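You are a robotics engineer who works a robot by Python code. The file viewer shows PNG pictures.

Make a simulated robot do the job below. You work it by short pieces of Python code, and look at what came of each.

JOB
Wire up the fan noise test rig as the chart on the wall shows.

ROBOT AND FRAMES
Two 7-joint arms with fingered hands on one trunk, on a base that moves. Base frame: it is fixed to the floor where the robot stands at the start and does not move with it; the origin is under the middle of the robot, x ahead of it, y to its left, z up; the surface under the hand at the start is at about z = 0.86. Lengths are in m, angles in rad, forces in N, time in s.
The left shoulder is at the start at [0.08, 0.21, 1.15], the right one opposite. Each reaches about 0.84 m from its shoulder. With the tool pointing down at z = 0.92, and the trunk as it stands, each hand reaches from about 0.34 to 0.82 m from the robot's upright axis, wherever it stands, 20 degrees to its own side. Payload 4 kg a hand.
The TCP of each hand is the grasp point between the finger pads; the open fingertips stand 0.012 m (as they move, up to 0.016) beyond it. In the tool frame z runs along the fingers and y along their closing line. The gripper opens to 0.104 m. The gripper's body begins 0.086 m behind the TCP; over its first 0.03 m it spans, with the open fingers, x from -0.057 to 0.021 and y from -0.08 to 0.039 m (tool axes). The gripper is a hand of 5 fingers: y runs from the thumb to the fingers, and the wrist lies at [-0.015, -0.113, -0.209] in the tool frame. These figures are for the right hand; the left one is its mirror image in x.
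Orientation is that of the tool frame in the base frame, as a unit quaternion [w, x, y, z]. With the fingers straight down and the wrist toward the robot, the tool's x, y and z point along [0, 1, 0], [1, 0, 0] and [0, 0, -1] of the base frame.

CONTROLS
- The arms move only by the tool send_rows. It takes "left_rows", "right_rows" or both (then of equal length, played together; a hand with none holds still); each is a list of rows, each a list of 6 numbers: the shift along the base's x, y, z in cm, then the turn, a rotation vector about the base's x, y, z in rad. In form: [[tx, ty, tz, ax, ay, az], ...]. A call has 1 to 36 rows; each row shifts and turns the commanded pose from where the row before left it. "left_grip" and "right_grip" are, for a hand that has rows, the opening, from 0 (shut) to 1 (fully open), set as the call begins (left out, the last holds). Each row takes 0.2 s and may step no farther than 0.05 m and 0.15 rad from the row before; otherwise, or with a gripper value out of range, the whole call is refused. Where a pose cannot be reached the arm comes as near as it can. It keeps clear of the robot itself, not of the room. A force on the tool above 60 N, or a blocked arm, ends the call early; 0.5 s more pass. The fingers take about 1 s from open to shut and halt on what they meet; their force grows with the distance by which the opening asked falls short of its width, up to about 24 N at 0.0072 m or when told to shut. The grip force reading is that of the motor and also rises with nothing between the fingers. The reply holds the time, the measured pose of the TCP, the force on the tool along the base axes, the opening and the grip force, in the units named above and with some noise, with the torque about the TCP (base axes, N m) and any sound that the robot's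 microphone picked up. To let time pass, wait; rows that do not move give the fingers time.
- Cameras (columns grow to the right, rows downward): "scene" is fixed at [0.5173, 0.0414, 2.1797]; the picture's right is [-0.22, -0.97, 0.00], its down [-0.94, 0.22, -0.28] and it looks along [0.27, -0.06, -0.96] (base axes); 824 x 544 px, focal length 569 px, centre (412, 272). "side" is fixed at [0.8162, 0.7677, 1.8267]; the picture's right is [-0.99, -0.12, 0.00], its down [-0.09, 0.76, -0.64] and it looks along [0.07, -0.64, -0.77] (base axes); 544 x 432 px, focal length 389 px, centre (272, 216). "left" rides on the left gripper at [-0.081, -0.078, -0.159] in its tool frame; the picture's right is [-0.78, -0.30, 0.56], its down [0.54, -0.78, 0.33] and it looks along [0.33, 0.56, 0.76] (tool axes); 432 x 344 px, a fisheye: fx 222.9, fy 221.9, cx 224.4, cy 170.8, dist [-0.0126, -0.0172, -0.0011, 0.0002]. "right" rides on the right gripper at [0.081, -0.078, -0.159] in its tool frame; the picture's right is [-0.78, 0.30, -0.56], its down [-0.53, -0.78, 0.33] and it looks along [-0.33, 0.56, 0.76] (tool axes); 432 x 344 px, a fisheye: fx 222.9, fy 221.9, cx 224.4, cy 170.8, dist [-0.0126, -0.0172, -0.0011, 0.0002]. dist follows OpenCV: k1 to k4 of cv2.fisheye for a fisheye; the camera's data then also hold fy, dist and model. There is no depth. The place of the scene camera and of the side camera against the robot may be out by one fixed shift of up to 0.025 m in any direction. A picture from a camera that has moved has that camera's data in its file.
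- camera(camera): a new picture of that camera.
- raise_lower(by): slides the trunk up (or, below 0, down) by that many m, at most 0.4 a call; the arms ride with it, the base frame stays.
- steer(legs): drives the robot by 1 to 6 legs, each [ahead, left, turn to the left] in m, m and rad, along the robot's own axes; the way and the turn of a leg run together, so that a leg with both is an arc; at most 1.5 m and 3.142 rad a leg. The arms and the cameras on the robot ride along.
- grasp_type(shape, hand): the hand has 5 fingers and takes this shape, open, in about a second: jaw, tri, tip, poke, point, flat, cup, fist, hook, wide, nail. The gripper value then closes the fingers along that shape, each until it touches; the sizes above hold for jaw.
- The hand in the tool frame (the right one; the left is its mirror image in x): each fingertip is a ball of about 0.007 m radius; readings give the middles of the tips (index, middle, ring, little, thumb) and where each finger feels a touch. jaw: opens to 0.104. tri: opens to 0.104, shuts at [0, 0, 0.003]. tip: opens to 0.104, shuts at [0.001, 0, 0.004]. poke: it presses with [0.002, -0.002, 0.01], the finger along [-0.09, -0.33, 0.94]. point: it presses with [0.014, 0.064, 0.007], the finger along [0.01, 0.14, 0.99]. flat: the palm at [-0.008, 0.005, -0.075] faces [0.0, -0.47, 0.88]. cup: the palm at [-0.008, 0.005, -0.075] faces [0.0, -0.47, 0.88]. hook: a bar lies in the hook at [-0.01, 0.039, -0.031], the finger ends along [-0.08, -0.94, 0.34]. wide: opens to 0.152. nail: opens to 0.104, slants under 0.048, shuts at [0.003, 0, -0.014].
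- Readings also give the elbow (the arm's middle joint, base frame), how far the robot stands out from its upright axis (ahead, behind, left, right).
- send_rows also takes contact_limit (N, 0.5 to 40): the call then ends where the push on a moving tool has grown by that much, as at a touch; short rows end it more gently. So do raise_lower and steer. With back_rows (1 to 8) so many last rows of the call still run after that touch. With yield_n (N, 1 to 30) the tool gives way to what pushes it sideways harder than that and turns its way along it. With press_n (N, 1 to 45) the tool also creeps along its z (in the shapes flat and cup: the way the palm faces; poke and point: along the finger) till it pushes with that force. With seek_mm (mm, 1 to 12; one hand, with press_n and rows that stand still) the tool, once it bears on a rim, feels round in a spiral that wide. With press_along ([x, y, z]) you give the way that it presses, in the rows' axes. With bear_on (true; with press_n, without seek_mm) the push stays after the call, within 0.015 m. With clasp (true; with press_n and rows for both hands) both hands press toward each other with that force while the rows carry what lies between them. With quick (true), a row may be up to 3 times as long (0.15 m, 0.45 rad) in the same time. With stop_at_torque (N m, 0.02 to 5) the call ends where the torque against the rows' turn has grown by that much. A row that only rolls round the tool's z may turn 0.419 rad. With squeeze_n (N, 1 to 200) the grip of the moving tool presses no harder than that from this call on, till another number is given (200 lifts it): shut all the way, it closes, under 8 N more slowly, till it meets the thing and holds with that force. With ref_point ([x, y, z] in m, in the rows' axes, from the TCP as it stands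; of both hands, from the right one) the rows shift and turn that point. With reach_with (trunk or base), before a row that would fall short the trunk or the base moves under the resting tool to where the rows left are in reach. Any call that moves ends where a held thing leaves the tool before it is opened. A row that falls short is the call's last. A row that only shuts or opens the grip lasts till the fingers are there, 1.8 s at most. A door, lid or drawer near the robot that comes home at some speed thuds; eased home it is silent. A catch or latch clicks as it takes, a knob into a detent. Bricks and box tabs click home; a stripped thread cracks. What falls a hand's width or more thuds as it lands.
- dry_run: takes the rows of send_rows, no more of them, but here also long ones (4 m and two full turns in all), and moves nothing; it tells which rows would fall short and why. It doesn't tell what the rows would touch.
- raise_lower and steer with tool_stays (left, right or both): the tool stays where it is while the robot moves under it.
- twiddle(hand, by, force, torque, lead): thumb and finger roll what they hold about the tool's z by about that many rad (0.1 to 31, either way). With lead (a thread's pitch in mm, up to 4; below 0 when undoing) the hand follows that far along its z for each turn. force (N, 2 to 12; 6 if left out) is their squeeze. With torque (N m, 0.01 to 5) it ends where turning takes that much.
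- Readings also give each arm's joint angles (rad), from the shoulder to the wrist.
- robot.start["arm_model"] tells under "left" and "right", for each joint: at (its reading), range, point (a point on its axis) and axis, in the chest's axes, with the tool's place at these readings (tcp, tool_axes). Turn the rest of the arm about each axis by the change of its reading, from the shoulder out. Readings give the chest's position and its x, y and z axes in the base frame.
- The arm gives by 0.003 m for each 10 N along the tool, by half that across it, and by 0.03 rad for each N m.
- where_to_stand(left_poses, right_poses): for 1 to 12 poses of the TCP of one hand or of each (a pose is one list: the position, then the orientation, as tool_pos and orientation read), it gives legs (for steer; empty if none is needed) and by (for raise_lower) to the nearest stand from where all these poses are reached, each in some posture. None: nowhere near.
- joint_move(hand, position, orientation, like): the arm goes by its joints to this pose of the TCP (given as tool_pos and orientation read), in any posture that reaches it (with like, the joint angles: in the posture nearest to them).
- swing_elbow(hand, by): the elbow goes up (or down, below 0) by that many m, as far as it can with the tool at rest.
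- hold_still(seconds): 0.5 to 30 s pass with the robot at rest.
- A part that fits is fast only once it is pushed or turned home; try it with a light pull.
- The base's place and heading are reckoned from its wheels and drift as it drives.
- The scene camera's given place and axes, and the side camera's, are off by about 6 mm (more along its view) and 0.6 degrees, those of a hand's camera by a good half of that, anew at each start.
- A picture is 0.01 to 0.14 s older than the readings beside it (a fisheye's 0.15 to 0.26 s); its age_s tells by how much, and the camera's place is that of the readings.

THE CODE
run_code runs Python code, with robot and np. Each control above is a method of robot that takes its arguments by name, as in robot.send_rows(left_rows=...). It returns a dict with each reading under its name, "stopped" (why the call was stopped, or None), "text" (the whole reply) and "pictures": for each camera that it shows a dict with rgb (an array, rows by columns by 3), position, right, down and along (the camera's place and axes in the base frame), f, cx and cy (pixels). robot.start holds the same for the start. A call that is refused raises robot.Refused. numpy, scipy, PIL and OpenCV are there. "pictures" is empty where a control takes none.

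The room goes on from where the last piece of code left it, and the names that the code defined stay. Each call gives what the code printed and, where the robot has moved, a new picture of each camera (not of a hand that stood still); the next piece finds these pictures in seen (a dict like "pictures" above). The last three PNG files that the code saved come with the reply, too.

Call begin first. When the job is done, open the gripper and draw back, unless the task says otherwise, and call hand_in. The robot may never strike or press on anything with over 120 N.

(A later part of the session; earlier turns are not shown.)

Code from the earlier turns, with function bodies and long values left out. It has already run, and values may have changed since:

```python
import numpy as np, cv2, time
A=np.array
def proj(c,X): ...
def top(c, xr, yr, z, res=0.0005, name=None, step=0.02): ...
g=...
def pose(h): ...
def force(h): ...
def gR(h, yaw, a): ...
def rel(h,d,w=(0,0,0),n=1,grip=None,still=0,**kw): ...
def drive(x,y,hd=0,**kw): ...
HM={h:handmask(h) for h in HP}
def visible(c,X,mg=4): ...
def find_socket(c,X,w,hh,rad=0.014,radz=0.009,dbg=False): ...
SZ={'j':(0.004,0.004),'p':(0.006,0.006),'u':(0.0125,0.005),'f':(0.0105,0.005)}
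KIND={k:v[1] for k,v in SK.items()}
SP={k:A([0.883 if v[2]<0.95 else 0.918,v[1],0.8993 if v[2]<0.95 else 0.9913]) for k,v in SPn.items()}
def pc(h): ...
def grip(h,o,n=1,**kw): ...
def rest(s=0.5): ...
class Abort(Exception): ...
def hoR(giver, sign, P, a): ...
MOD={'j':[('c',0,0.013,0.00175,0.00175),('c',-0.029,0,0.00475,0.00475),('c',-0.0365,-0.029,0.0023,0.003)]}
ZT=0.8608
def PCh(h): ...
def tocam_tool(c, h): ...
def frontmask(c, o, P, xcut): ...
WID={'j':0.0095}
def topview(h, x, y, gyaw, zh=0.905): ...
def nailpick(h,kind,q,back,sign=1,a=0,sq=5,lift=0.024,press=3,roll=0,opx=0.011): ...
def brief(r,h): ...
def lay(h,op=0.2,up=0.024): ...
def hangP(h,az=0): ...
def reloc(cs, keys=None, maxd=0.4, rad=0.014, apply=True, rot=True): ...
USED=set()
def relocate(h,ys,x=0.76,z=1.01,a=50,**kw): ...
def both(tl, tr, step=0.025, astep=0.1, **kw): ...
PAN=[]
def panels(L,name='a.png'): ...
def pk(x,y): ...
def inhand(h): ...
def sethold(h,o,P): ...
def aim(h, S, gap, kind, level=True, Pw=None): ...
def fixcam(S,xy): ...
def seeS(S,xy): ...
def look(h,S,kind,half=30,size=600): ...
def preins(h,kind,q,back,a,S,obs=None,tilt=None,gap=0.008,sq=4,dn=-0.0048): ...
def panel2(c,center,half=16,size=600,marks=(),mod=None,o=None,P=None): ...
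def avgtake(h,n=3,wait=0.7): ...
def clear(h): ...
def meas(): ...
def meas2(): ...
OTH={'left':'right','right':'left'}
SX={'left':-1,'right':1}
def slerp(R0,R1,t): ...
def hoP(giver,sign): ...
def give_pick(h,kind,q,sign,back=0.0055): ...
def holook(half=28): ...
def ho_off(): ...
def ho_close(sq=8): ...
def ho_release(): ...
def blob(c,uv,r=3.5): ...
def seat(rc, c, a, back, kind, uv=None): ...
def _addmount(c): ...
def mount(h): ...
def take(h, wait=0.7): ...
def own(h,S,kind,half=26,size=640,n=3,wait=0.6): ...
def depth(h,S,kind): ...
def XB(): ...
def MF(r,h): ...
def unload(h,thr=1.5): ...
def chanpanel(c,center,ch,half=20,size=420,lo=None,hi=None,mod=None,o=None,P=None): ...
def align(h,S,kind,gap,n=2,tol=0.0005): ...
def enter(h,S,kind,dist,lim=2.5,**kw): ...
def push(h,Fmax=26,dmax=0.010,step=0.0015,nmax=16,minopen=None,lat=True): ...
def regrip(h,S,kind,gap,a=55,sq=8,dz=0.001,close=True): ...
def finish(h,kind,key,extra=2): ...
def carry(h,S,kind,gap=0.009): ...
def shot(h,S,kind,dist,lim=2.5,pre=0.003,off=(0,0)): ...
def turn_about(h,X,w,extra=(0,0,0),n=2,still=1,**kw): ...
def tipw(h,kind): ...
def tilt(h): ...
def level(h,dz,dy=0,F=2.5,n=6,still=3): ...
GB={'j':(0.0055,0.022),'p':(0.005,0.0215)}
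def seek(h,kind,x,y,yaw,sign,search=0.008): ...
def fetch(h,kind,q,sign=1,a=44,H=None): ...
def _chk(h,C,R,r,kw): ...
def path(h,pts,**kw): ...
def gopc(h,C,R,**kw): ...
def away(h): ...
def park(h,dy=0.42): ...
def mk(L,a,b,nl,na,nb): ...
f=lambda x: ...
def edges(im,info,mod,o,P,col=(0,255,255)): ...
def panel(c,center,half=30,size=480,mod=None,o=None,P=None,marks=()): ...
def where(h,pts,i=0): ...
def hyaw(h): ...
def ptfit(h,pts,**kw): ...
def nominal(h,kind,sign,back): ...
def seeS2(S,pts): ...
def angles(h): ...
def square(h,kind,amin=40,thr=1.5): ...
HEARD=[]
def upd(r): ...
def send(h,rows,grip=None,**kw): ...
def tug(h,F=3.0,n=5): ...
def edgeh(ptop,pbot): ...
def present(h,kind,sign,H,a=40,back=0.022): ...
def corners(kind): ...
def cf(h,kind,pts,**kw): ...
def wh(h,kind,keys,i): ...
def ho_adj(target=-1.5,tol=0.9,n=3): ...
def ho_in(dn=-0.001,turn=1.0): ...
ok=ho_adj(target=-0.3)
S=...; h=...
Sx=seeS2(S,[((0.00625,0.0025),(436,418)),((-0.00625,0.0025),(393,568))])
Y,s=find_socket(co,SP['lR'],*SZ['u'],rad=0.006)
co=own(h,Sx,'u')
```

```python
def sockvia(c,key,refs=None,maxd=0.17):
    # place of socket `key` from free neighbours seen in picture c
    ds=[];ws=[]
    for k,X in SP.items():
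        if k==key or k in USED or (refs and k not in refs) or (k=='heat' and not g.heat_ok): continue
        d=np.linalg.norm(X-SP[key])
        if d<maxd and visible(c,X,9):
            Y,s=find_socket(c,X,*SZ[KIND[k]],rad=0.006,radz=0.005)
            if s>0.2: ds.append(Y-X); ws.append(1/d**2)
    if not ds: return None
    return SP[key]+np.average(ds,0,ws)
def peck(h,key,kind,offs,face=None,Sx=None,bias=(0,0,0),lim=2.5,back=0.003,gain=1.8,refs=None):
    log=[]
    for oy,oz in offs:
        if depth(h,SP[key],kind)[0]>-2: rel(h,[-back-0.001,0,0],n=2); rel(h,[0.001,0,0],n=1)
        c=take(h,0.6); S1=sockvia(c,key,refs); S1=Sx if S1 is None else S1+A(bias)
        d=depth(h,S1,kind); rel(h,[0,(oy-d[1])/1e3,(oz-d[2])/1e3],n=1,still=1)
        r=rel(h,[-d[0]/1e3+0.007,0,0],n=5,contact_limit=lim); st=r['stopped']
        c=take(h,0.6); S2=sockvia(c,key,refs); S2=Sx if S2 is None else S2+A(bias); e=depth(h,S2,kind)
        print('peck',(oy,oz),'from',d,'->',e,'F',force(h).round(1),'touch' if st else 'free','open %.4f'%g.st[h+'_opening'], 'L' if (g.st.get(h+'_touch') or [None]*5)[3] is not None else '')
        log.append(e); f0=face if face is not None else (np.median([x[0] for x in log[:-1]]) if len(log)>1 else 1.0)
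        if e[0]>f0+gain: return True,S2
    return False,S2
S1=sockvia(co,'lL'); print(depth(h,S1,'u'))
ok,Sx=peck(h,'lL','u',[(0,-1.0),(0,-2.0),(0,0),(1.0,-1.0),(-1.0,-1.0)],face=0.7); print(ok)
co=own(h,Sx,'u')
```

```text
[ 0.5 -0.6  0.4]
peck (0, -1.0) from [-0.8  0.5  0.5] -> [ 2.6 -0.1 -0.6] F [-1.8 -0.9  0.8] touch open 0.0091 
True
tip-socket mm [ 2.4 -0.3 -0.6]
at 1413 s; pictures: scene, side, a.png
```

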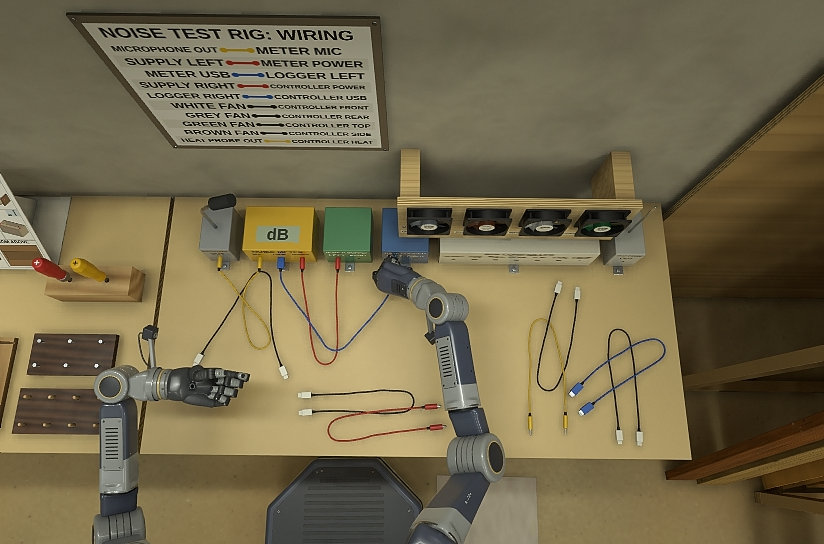

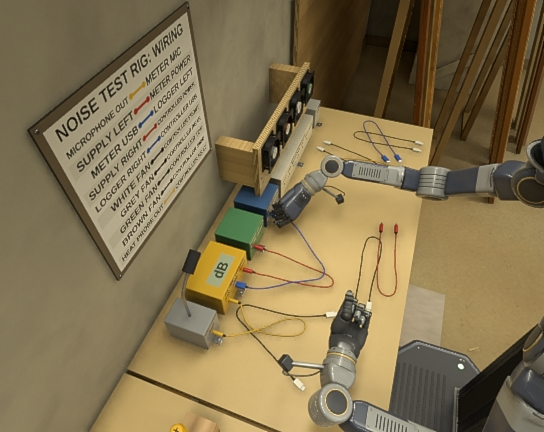

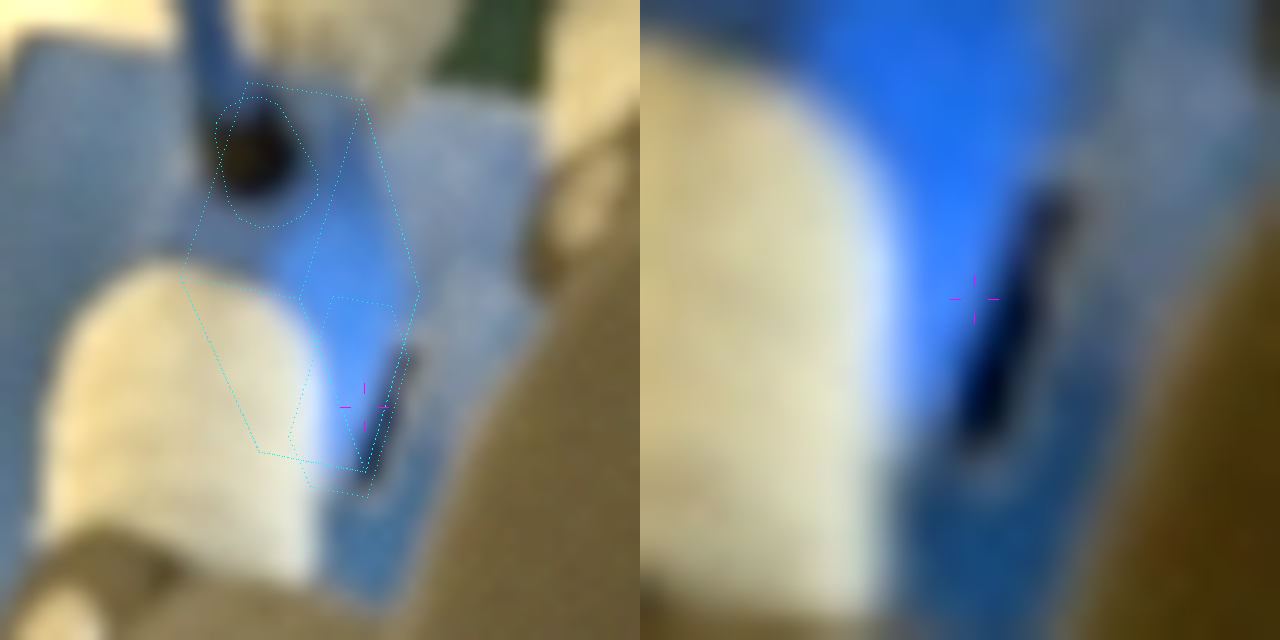

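```python
rel(h,[-0.009,0,0.001],n=3); rel(h,[0.002,0,0],n=1); co=own(h,Sx,'u'); brief(g.st,h)
S1=sockvia(co,'lL'); print(depth(h,S1,'u')); wh(h,'u',['r-t','r+t','f-t','f+t','r-b','blob','n-t'],0)
```

```text
tip-socket mm [-4.6 -0.9  0.5]
  tipz 0.8971 0.8977 open 0.0088 gf 15.7 F [ 0.5 -0.5  0.1] touch i[  3.7   7.6 -10.1] t[  1.9  -8.9 -11.1]
[-4.6 -0.9 -0.2]
0 {'r-t': (300, 299), 'r+t': (363, 100), 'f-t': (366, 472), 'f+t': (420, 291), 'r-b': (181, 278), 'blob': (269, 176), 'n-t': (368, 498)}
at 1415 s; pictures: scene, right, side, a.png
```

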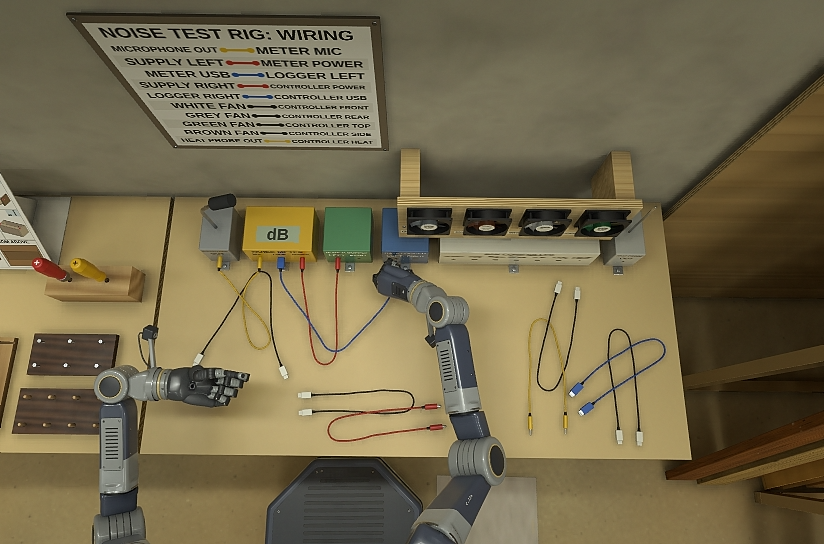

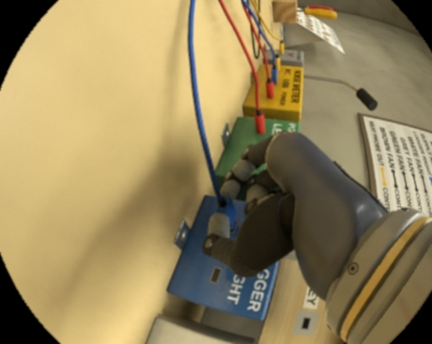

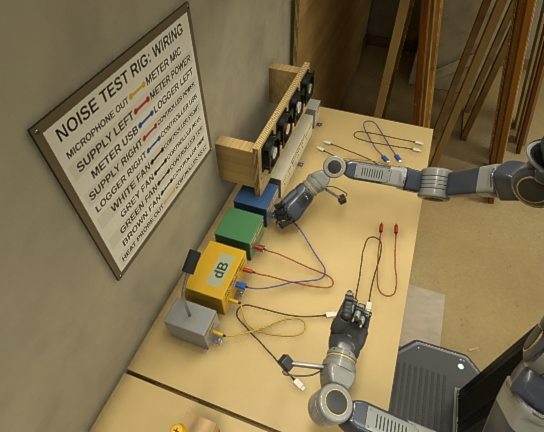

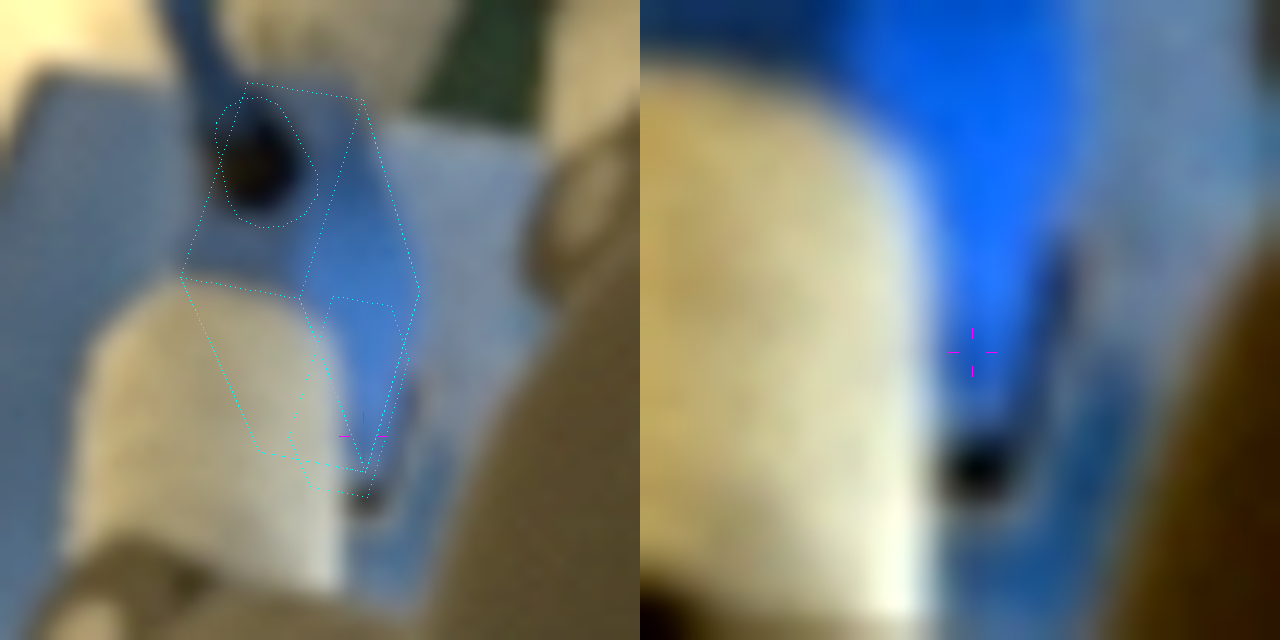

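```python
def shot(h,S,kind,dist=0.007,lim=2.0,off=(0,0),v=0.001):
    d=depth(h,S,kind)/1e3; print('offset',d*1e3); pre=min(0.003,-d[0])
    rel(h,[-d[0]-pre,-d[1]+off[0],-d[2]+off[1]],n=2,still=1)
    r=rel(h,[pre+dist,0,0],n=int((pre+dist)/v),contact_limit=lim); st=r['stopped']; r=rel(h,[0,0,0],still=2)
    print('depth',depth(h,S,kind),'F',MF(r,h).round(1),'touch' if st else 'free','pinch',((pc(h)-S)*1e3).round(1)); return r
Sx=seeS2(S,[((0.00625,0.0025),(421,371)),((-0.00625,0.0025),(383,518))])
cf(h,'u',[('r-t',(288,295)),('f+t',(422,285)),('f-t',(372,470)),('n-t',(372,493)),('blob',(255,167))],sr=2,sp=(0.0012,0.0015,0.0015))
print(angles(h))
r=shot(h,Sx,'u')
co=own(h,Sx,'u')
```

```text
socket seen off by [[0.0, 0.5, -0.3], [0.0, 0.2, 0.3]]
pt fit shift [-0.4  0.1 -0.6] pitch,yaw,roll [-2.   0.3 -0.1] res px [ 0.  -0.2  0.   0.1 -0.3 -0.2  0.2  0.1  0.1  0.3]
[ 3.9  0.5 -1. ]
offset [-5.  -0.7  0.4]
depth [ 0.8 -0.2 -0.6] F [-1.1 -0.1 -0.3] touch pinch [-30.5   0.9  -1.6]
tip-socket mm [ 0.8 -0.2 -0.6]
at 1419 s; pictures: scene, right, side, a.png
```

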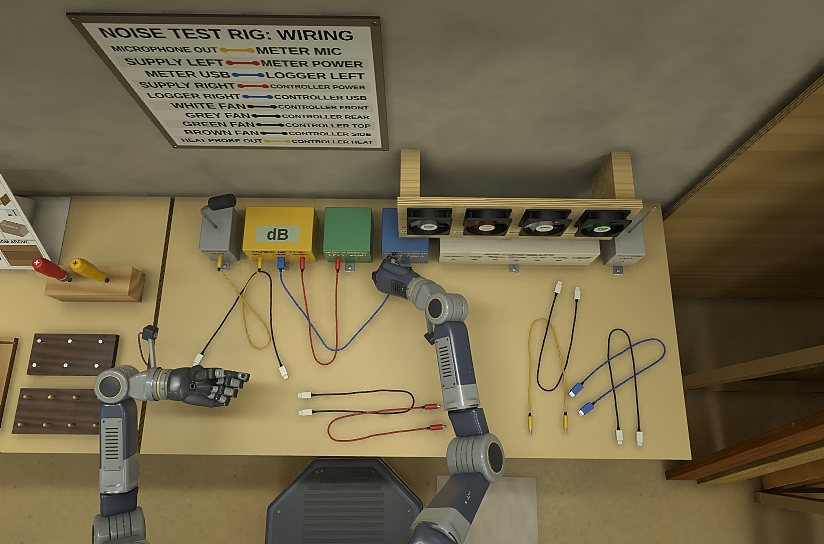

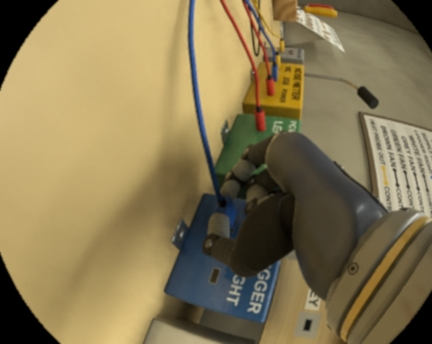

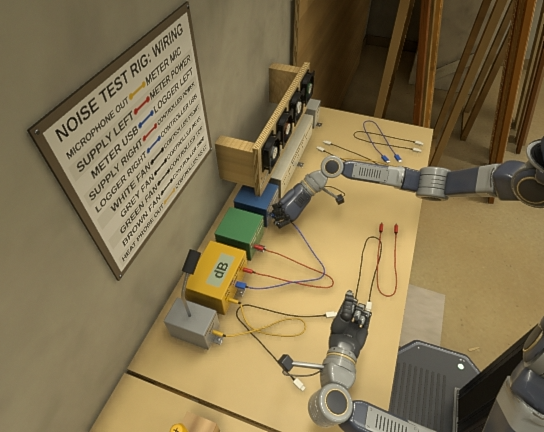

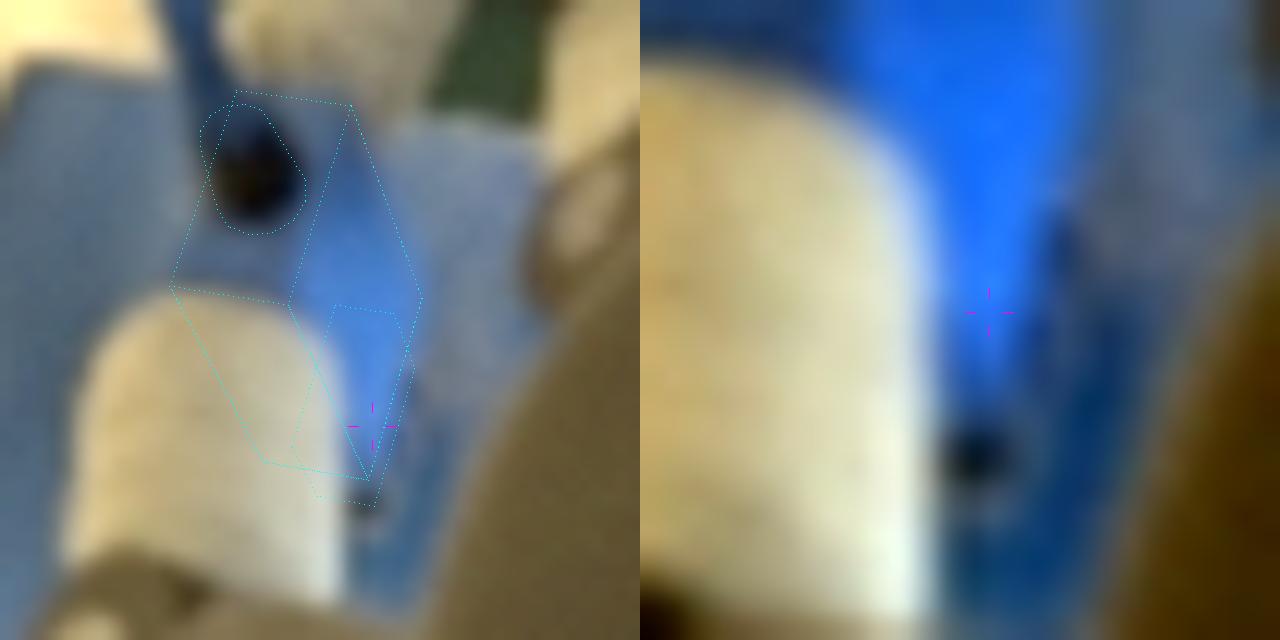

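```python
def slide(h,dy,dz,F=2.0,step=0.0005,still=2):
    p0=pc(h); n=max(1,int(np.ceil(np.hypot(dy,dz)/step)))
    r=rel(h,[0,dy,dz],n=n,still=still,press_n=F,press_along=XB()); print('slide moved',((pc(h)-p0)*1e3).round(1),'F',force(h).round(1),r['stopped']); return r
slide(h,-0.002,0.0003); print(depth(h,Sx,'u'))
co=own(h,Sx,'u')
```

```text
slide moved [ 1.1 -1.4 -0.1] F [-2.6  0.8 -0.3] None
[ 1.9 -1.6 -0.7]
tip-socket mm [ 1.8 -1.4 -0.5]
at 1421 s; pictures: scene, side, a.png
```

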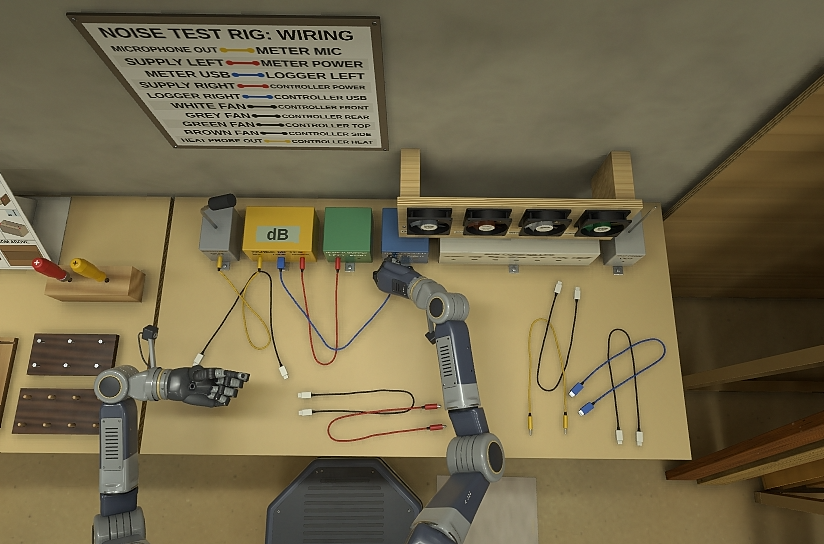

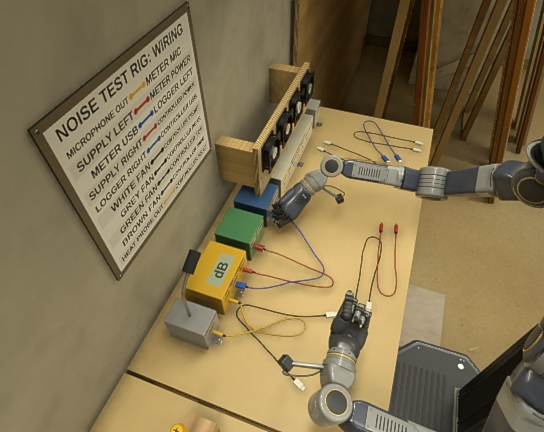

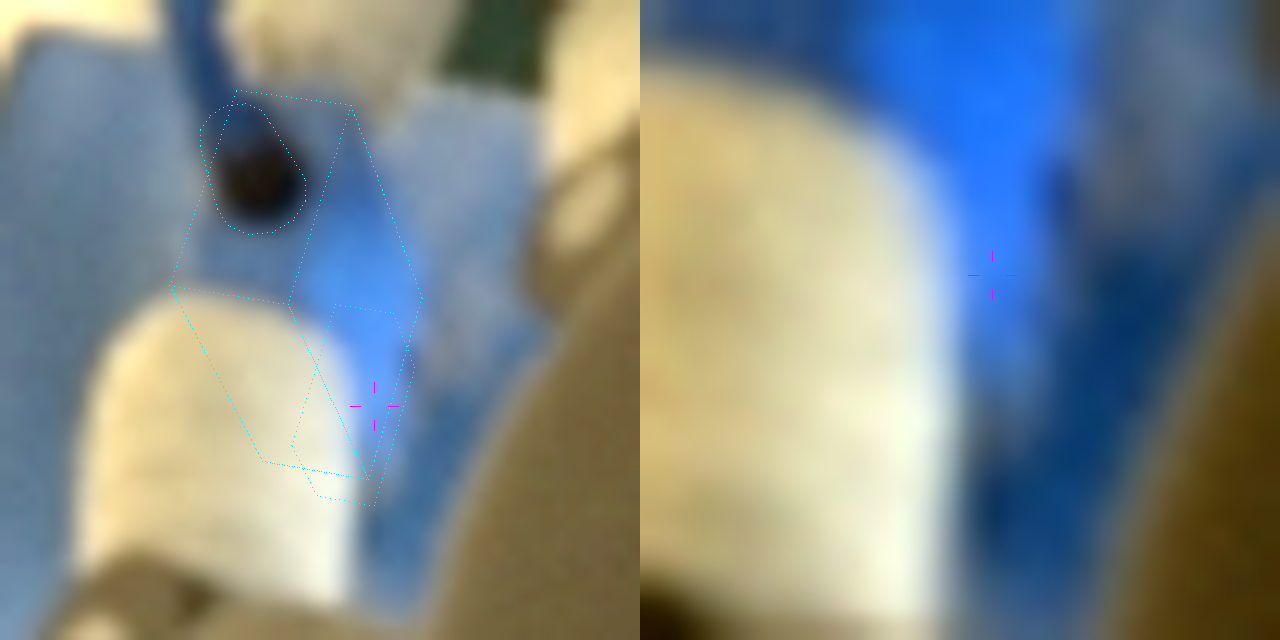

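```python
slide(h,0.0004,0.002,F=3); print(depth(h,Sx,'u'))
slide(h,0.0008,0,F=3); slide(h,-0.0012,0,F=3); print(depth(h,Sx,'u'),(pc(h)-Sx)*1e3)
co=own(h,Sx,'u')
```

```text
slide moved [ 1.4 -0.2  2.9] F [-2.8 -0.2  0.3] None
[ 3.2 -1.6  2.4]
slide moved [0.1 0.  0.1] F [-3.7  0.5  0.1] None
slide moved [ 0.  -0.2 -0.1] F [-2.3  1.   0.3] None
[ 3.3 -1.7  2.4] [-27.9156  -0.6959   1.4663]
tip-socket mm [ 3.3 -1.7  2.4]
at 1426 s; pictures: scene, side, a.png
```

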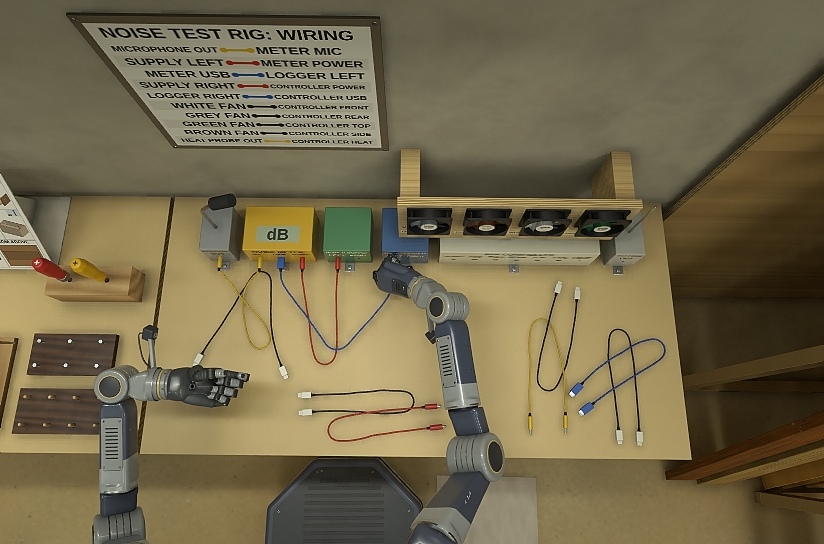

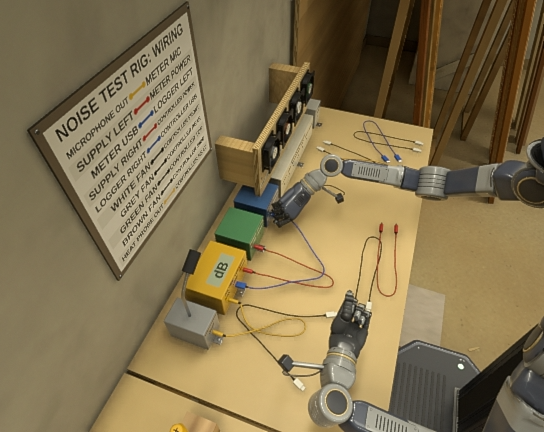

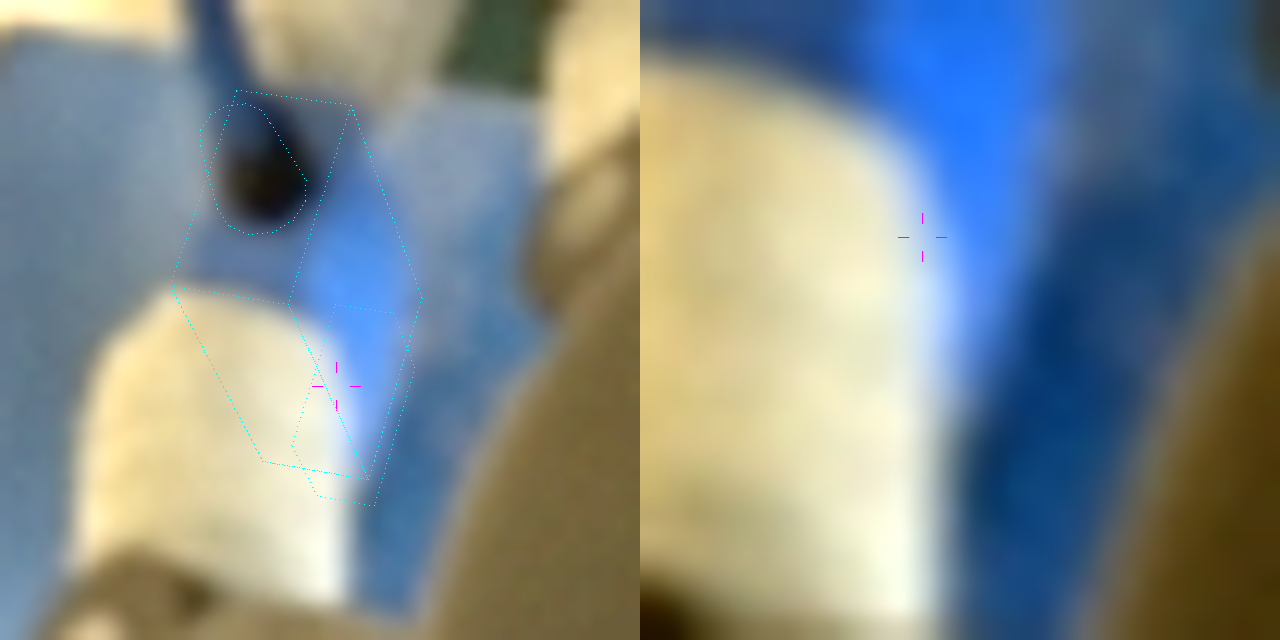

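```python
def push(h,Fmax=26,dmax=0.010,step=0.0015,nmax=16,minopen=None,lat=True):
    p0=pc(h); n0=len(HEARD); F=np.zeros(3); out=[]; snapd=False; knock=False
    for i in range(nmax):
        d=A([step,0,0.])
        if lat: d[1:]=np.clip(np.where(abs(F[1:])>1.2,F[1:]*0.00015,0),-0.0005,0.0005)
        r=rel(h,d,n=1,still=3); F=MF(r,h); d=pc(h)-p0; t=r.get(h+'_touch') or [None]*5
        out.append('%.1f:%.0f'%(d[0]*1e3,-F[0])); knock=t[2] is not None or t[3] is not None
        if snapd: break
        snapd=any('snap' in l or 'click' in l for _,l in HEARD[n0:])
        if snapd and -F[0]>8: break
        if -F[0]>Fmax or d[0]>dmax or (minopen and g.st[h+'_opening']<minopen) or knock: break
    if not snapd:
        rel(h,[0,0,0],still=2); snapd=any('snap' in l or 'click' in l for _,l in HEARD[n0:])
    print('push mm:N',' '.join(out),'| lat',(d[1:]*1e3).round(1),F[1:].round(1),'open %.4f'%g.st[h+'_opening'],'KNUCKLE' if knock else '')
    return snapd
grip(h,0,1,squeeze_n=20)
ok=push(h,Fmax=17,dmax=0.010,nmax=14,minopen=0.004); print(ok,(pc(h)-Sx)*1e3)
co=own(h,Sx,'u')
```

```text
>> heard: snap
push mm:N 0.6:5 0.2:6 0.6:7 3.1:8 3.2:10 6.0:8 7.5:9 | lat [-0.1 -1.1] [-0.6 -0.3] open 0.0093 
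True [-20.4444  -0.0781   0.4639]
tip-socket mm [10.8 -1.1  1.4]
at 1433 s; pictures: scene, right, side, a.png
```

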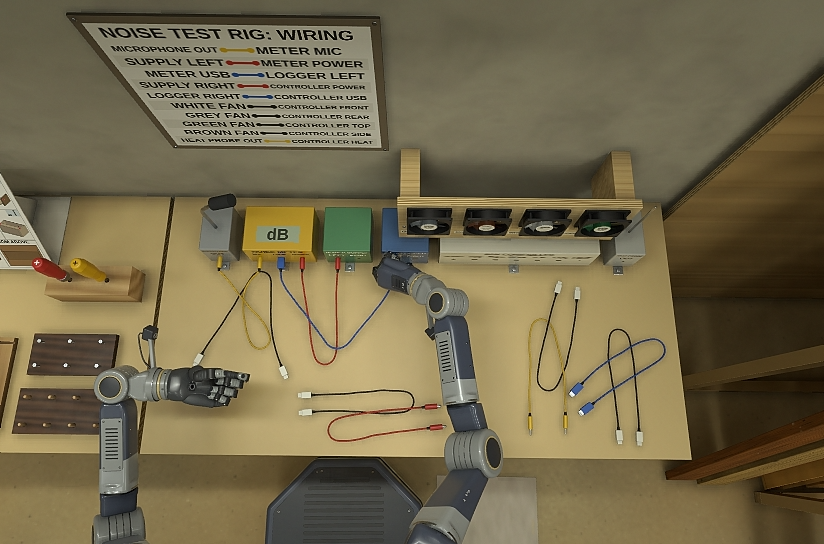

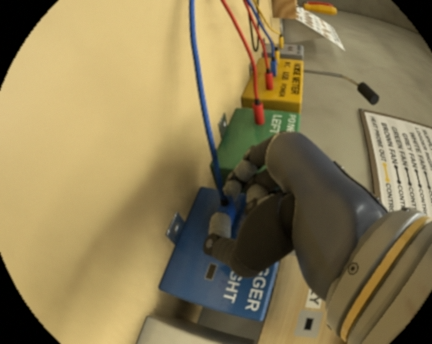

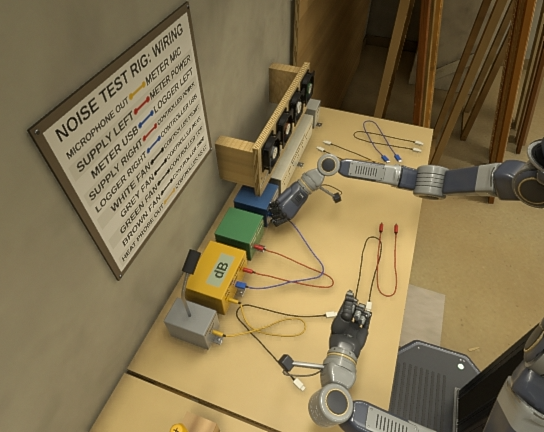

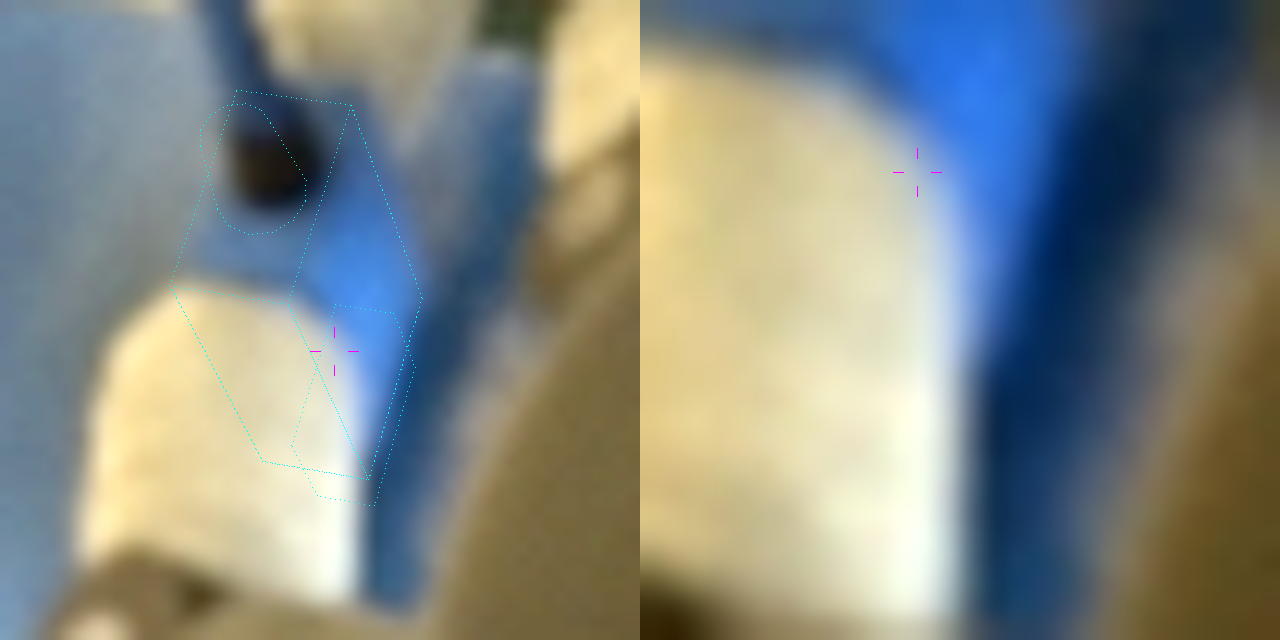

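```python
finish(h,'u','lL',extra=1)
park('right',0.36); 
R0=pose('left')[1]; R1=gR('left',50,10)
path('left',[((0.60,0.52,1.11),slerp(R0,R1,0.5)),((0.58,0.58,1.1),R1)],step=0.03,astep=0.13)
drive(0.165,0.20,0)
x,cs=relocate('right',(0.16,0.0))
park('right',0.45)
c=topview('left',0.53,0.17,90,zh=0.96); c=avgtake('left',wait=0); c['occ']=HM['left']
top(c,(0.44,0.62),(0.03,0.36),ZT+0.003,0.0003,'a.png',0.02)
```

```text
push mm:N 0.1:10 | lat [ 0.  -0.1] [-0.8 -0. ] open 0.0093 
base [0.1642 0.1982 0.5157] None
reloc n=12 shift mm [-2.  -2.2 -0.2] turn deg -0.61 rms px 0.53 ['GREY', 'WHITE', 'cFRONT', 'cPOW', 'cREAR', 'cTOP', 'cUSB', 'lR', 'sR']
at 1463 s; pictures: scene, right, left, side, a.png
```

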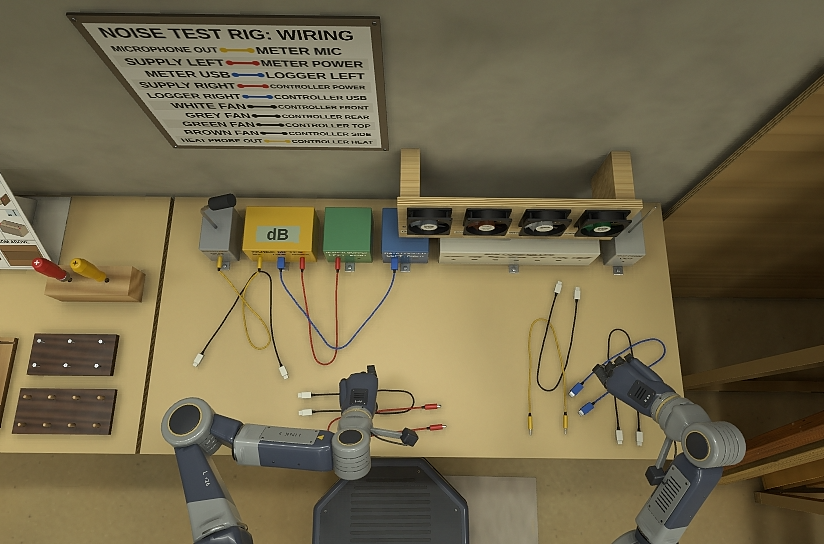

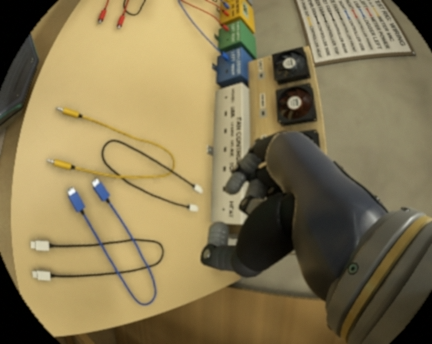

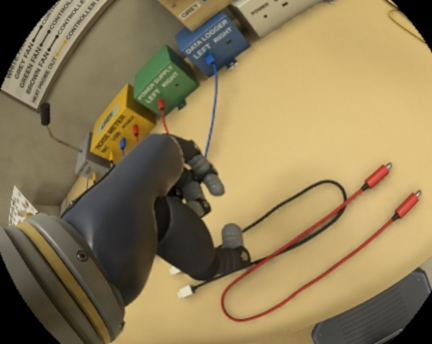

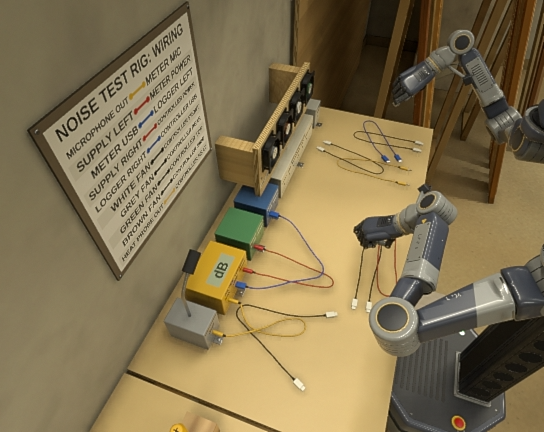

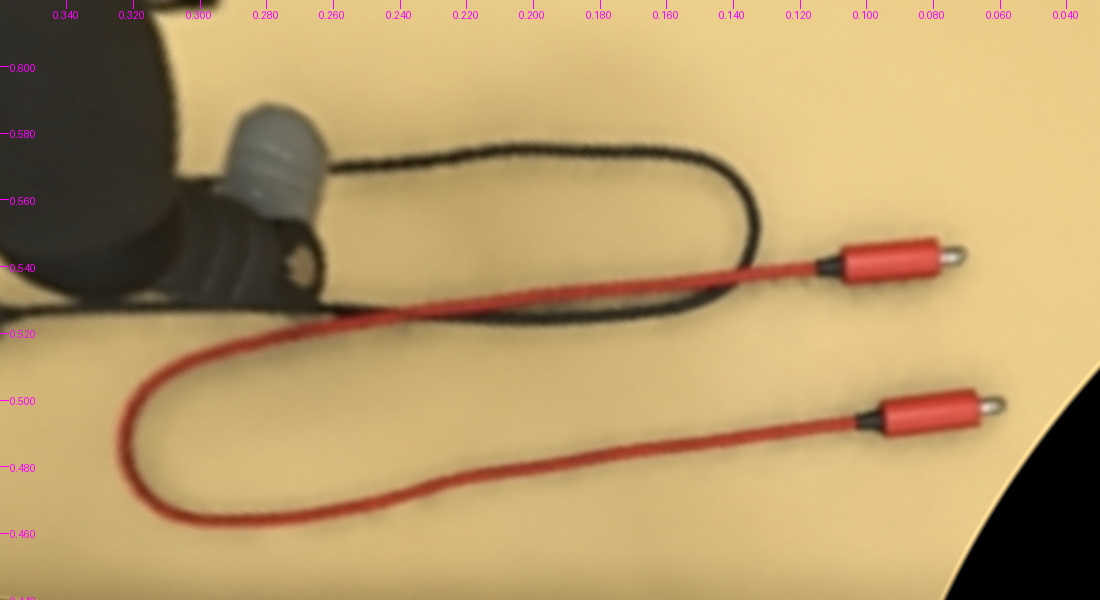

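```python
q=seek('left','p',0.498,0.067,-84,1,search=0.004)
GB['p']=(0.005,0.0215)
fetch('left','p',q,a=42)
```

```text
plug front [0.4981 0.0706] yaw -82.9 cost 268
  tipz 0.8671 0.8674 open 0.0222 gf 0.0 F [-0.2 -1.7  2.3] touch i[-6.4 13.8 -7.6]
  tipz 0.8666 0.8684 open 0.0086 gf 5.2 F [ 0.5 -0.6  2.6] touch i[ -5.4   8.2 -10.8] t[ -3.1  -7.1 -13.6]
  tipz 0.8915 0.8920 open 0.0075 gf 4.7 F [ 0.3 -0.3  0.6] touch i[ -2.7   4.7 -12.5] t[ -2.9  -7.2 -13. ]
low elbow [0.3907 0.4401 0.9568]
  tipz 1.0211 1.0383 open 0.0061 gf 8.1 F [ 0.3  0.3 -0.1] touch i[ -2.9   3.2 -12.6] t[ -2.5  -8.1 -13.7]
low elbow [ 0.3064 -0.1194  0.9435]
low elbow [ 0.2896 -0.0831  0.9281]
at 1489 s; pictures: scene, right, left, side, b.png, a.png
```

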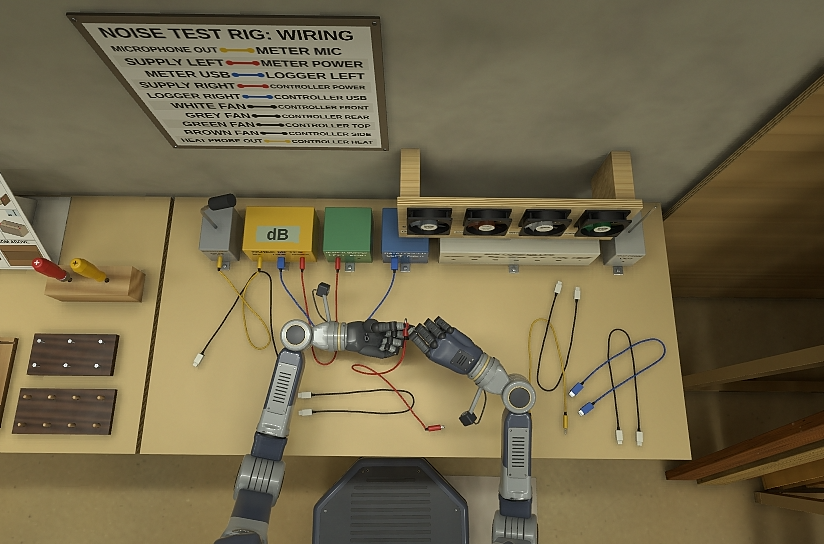

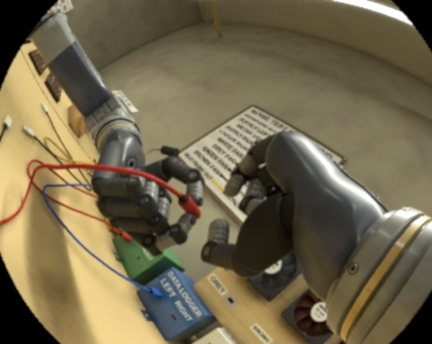

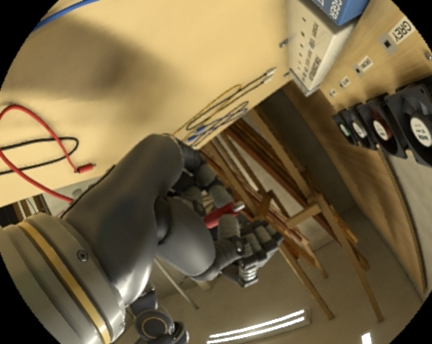

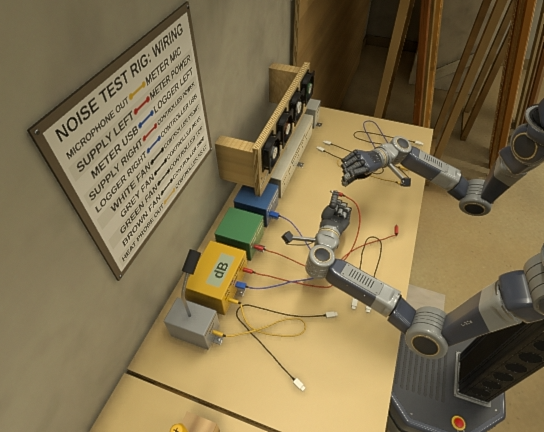

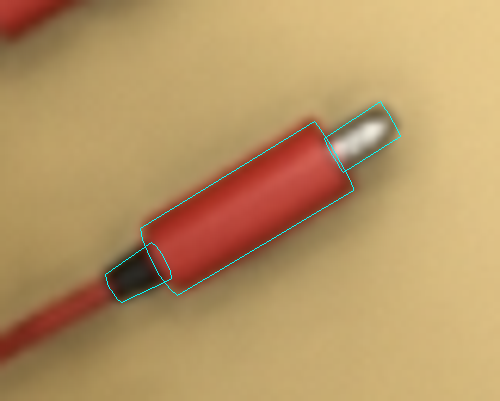

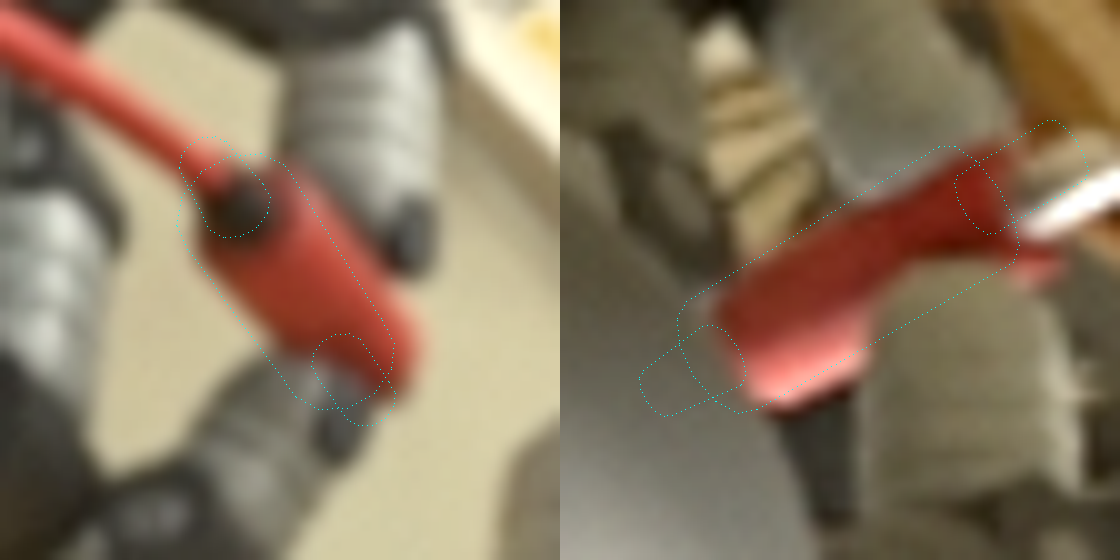

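```python
ptfit('left',[(-0.0285,(243,208)),(0,(372,345)),(0,(1030,195)),(-0.021,(785,328)),(0.007,(1100,163))])
g.ho['back']=0.023
def takeover(key,target,sq,gap=0.009,dn=None):
    gv,rc,kind=g.ho['h'],g.ho['rc'],g.ho['kind']
    ho_in(dn=(target+0.3)/1e3 if dn is None else dn); ok=ho_adj(target=target)
    if not ok: raise Abort('not seated')
    ho_close(sq); ho_release()
    gopc(gv,pc(gv)+[-0.10,-0.14*SX[gv],0.07],pose(gv)[1],step=0.04)
    return carry(rc,SP[key],kind,gap=gap)
h='right'; S=SP['sR']; co=takeover('sR',-1.0,11); where(h,[-0.0285,0,0.009])
```

```text
pt fit shift [2.9 1.6 0.7] pitch,yaw,roll [-5.8  0.4  0. ] res px [-0.7 -0.5 -0.5  1.6 -0.9  1.3  2.  -0.8 -0.4  0.5]
low elbow [ 0.2702 -0.0584  0.9203]
low elbow [ 0.2681 -0.0568  0.9188]
seat [-1.5  0.5] [224.3 204.1] [ 1.2 -0.6 -0.9] [-0.4 -0.2  0. ]
seat [-4.6  0.6] [223.4 207.5] [-0.  -1.1 -1.6] [-1.7  0.8  0.4]
seat [-2.8 -0.5] [222.7 205.3] [ 1.1  0.7 -2.4] [-0.3 -0.6  0.5]
  tipz 1.0373 1.0212 open 0.0060 gf 10.8 F [0.2 0.5 1.2] touch i[  2.9   4.1 -10.2] t[  2.7  -6.3 -14.8]
  tipz 1.0207 1.0379 open 0.0061 gf 8.0 F [-0.7  0.7 -2. ] touch i[ -3.1   4.3 -12.3] t[ -1.7  -8.4 -13.7]
  tipz 1.0370 1.0209 open 0.0054 gf 11.6 F [ 0.1  0.4 -0.4] touch i[  4.2   4.3 -11.9] t[  3.9  -7.4 -14.1]
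low elbow [0.3231 0.4757 0.9345]
tip-socket mm [-11.   -0.    0.7]
  tipz 0.9007 0.9013 open 0.0058 gf 10.9 F [-0.4  0.1  0.3] touch i[  1.7   4.1 -12. ] t[  3.3  -7.7 -12.5]
-0.0285 [267. 180.]
0 [351. 371.]
0.009 [373. 422.]
at 1506 s; pictures: scene, right, left, side, a.png
```

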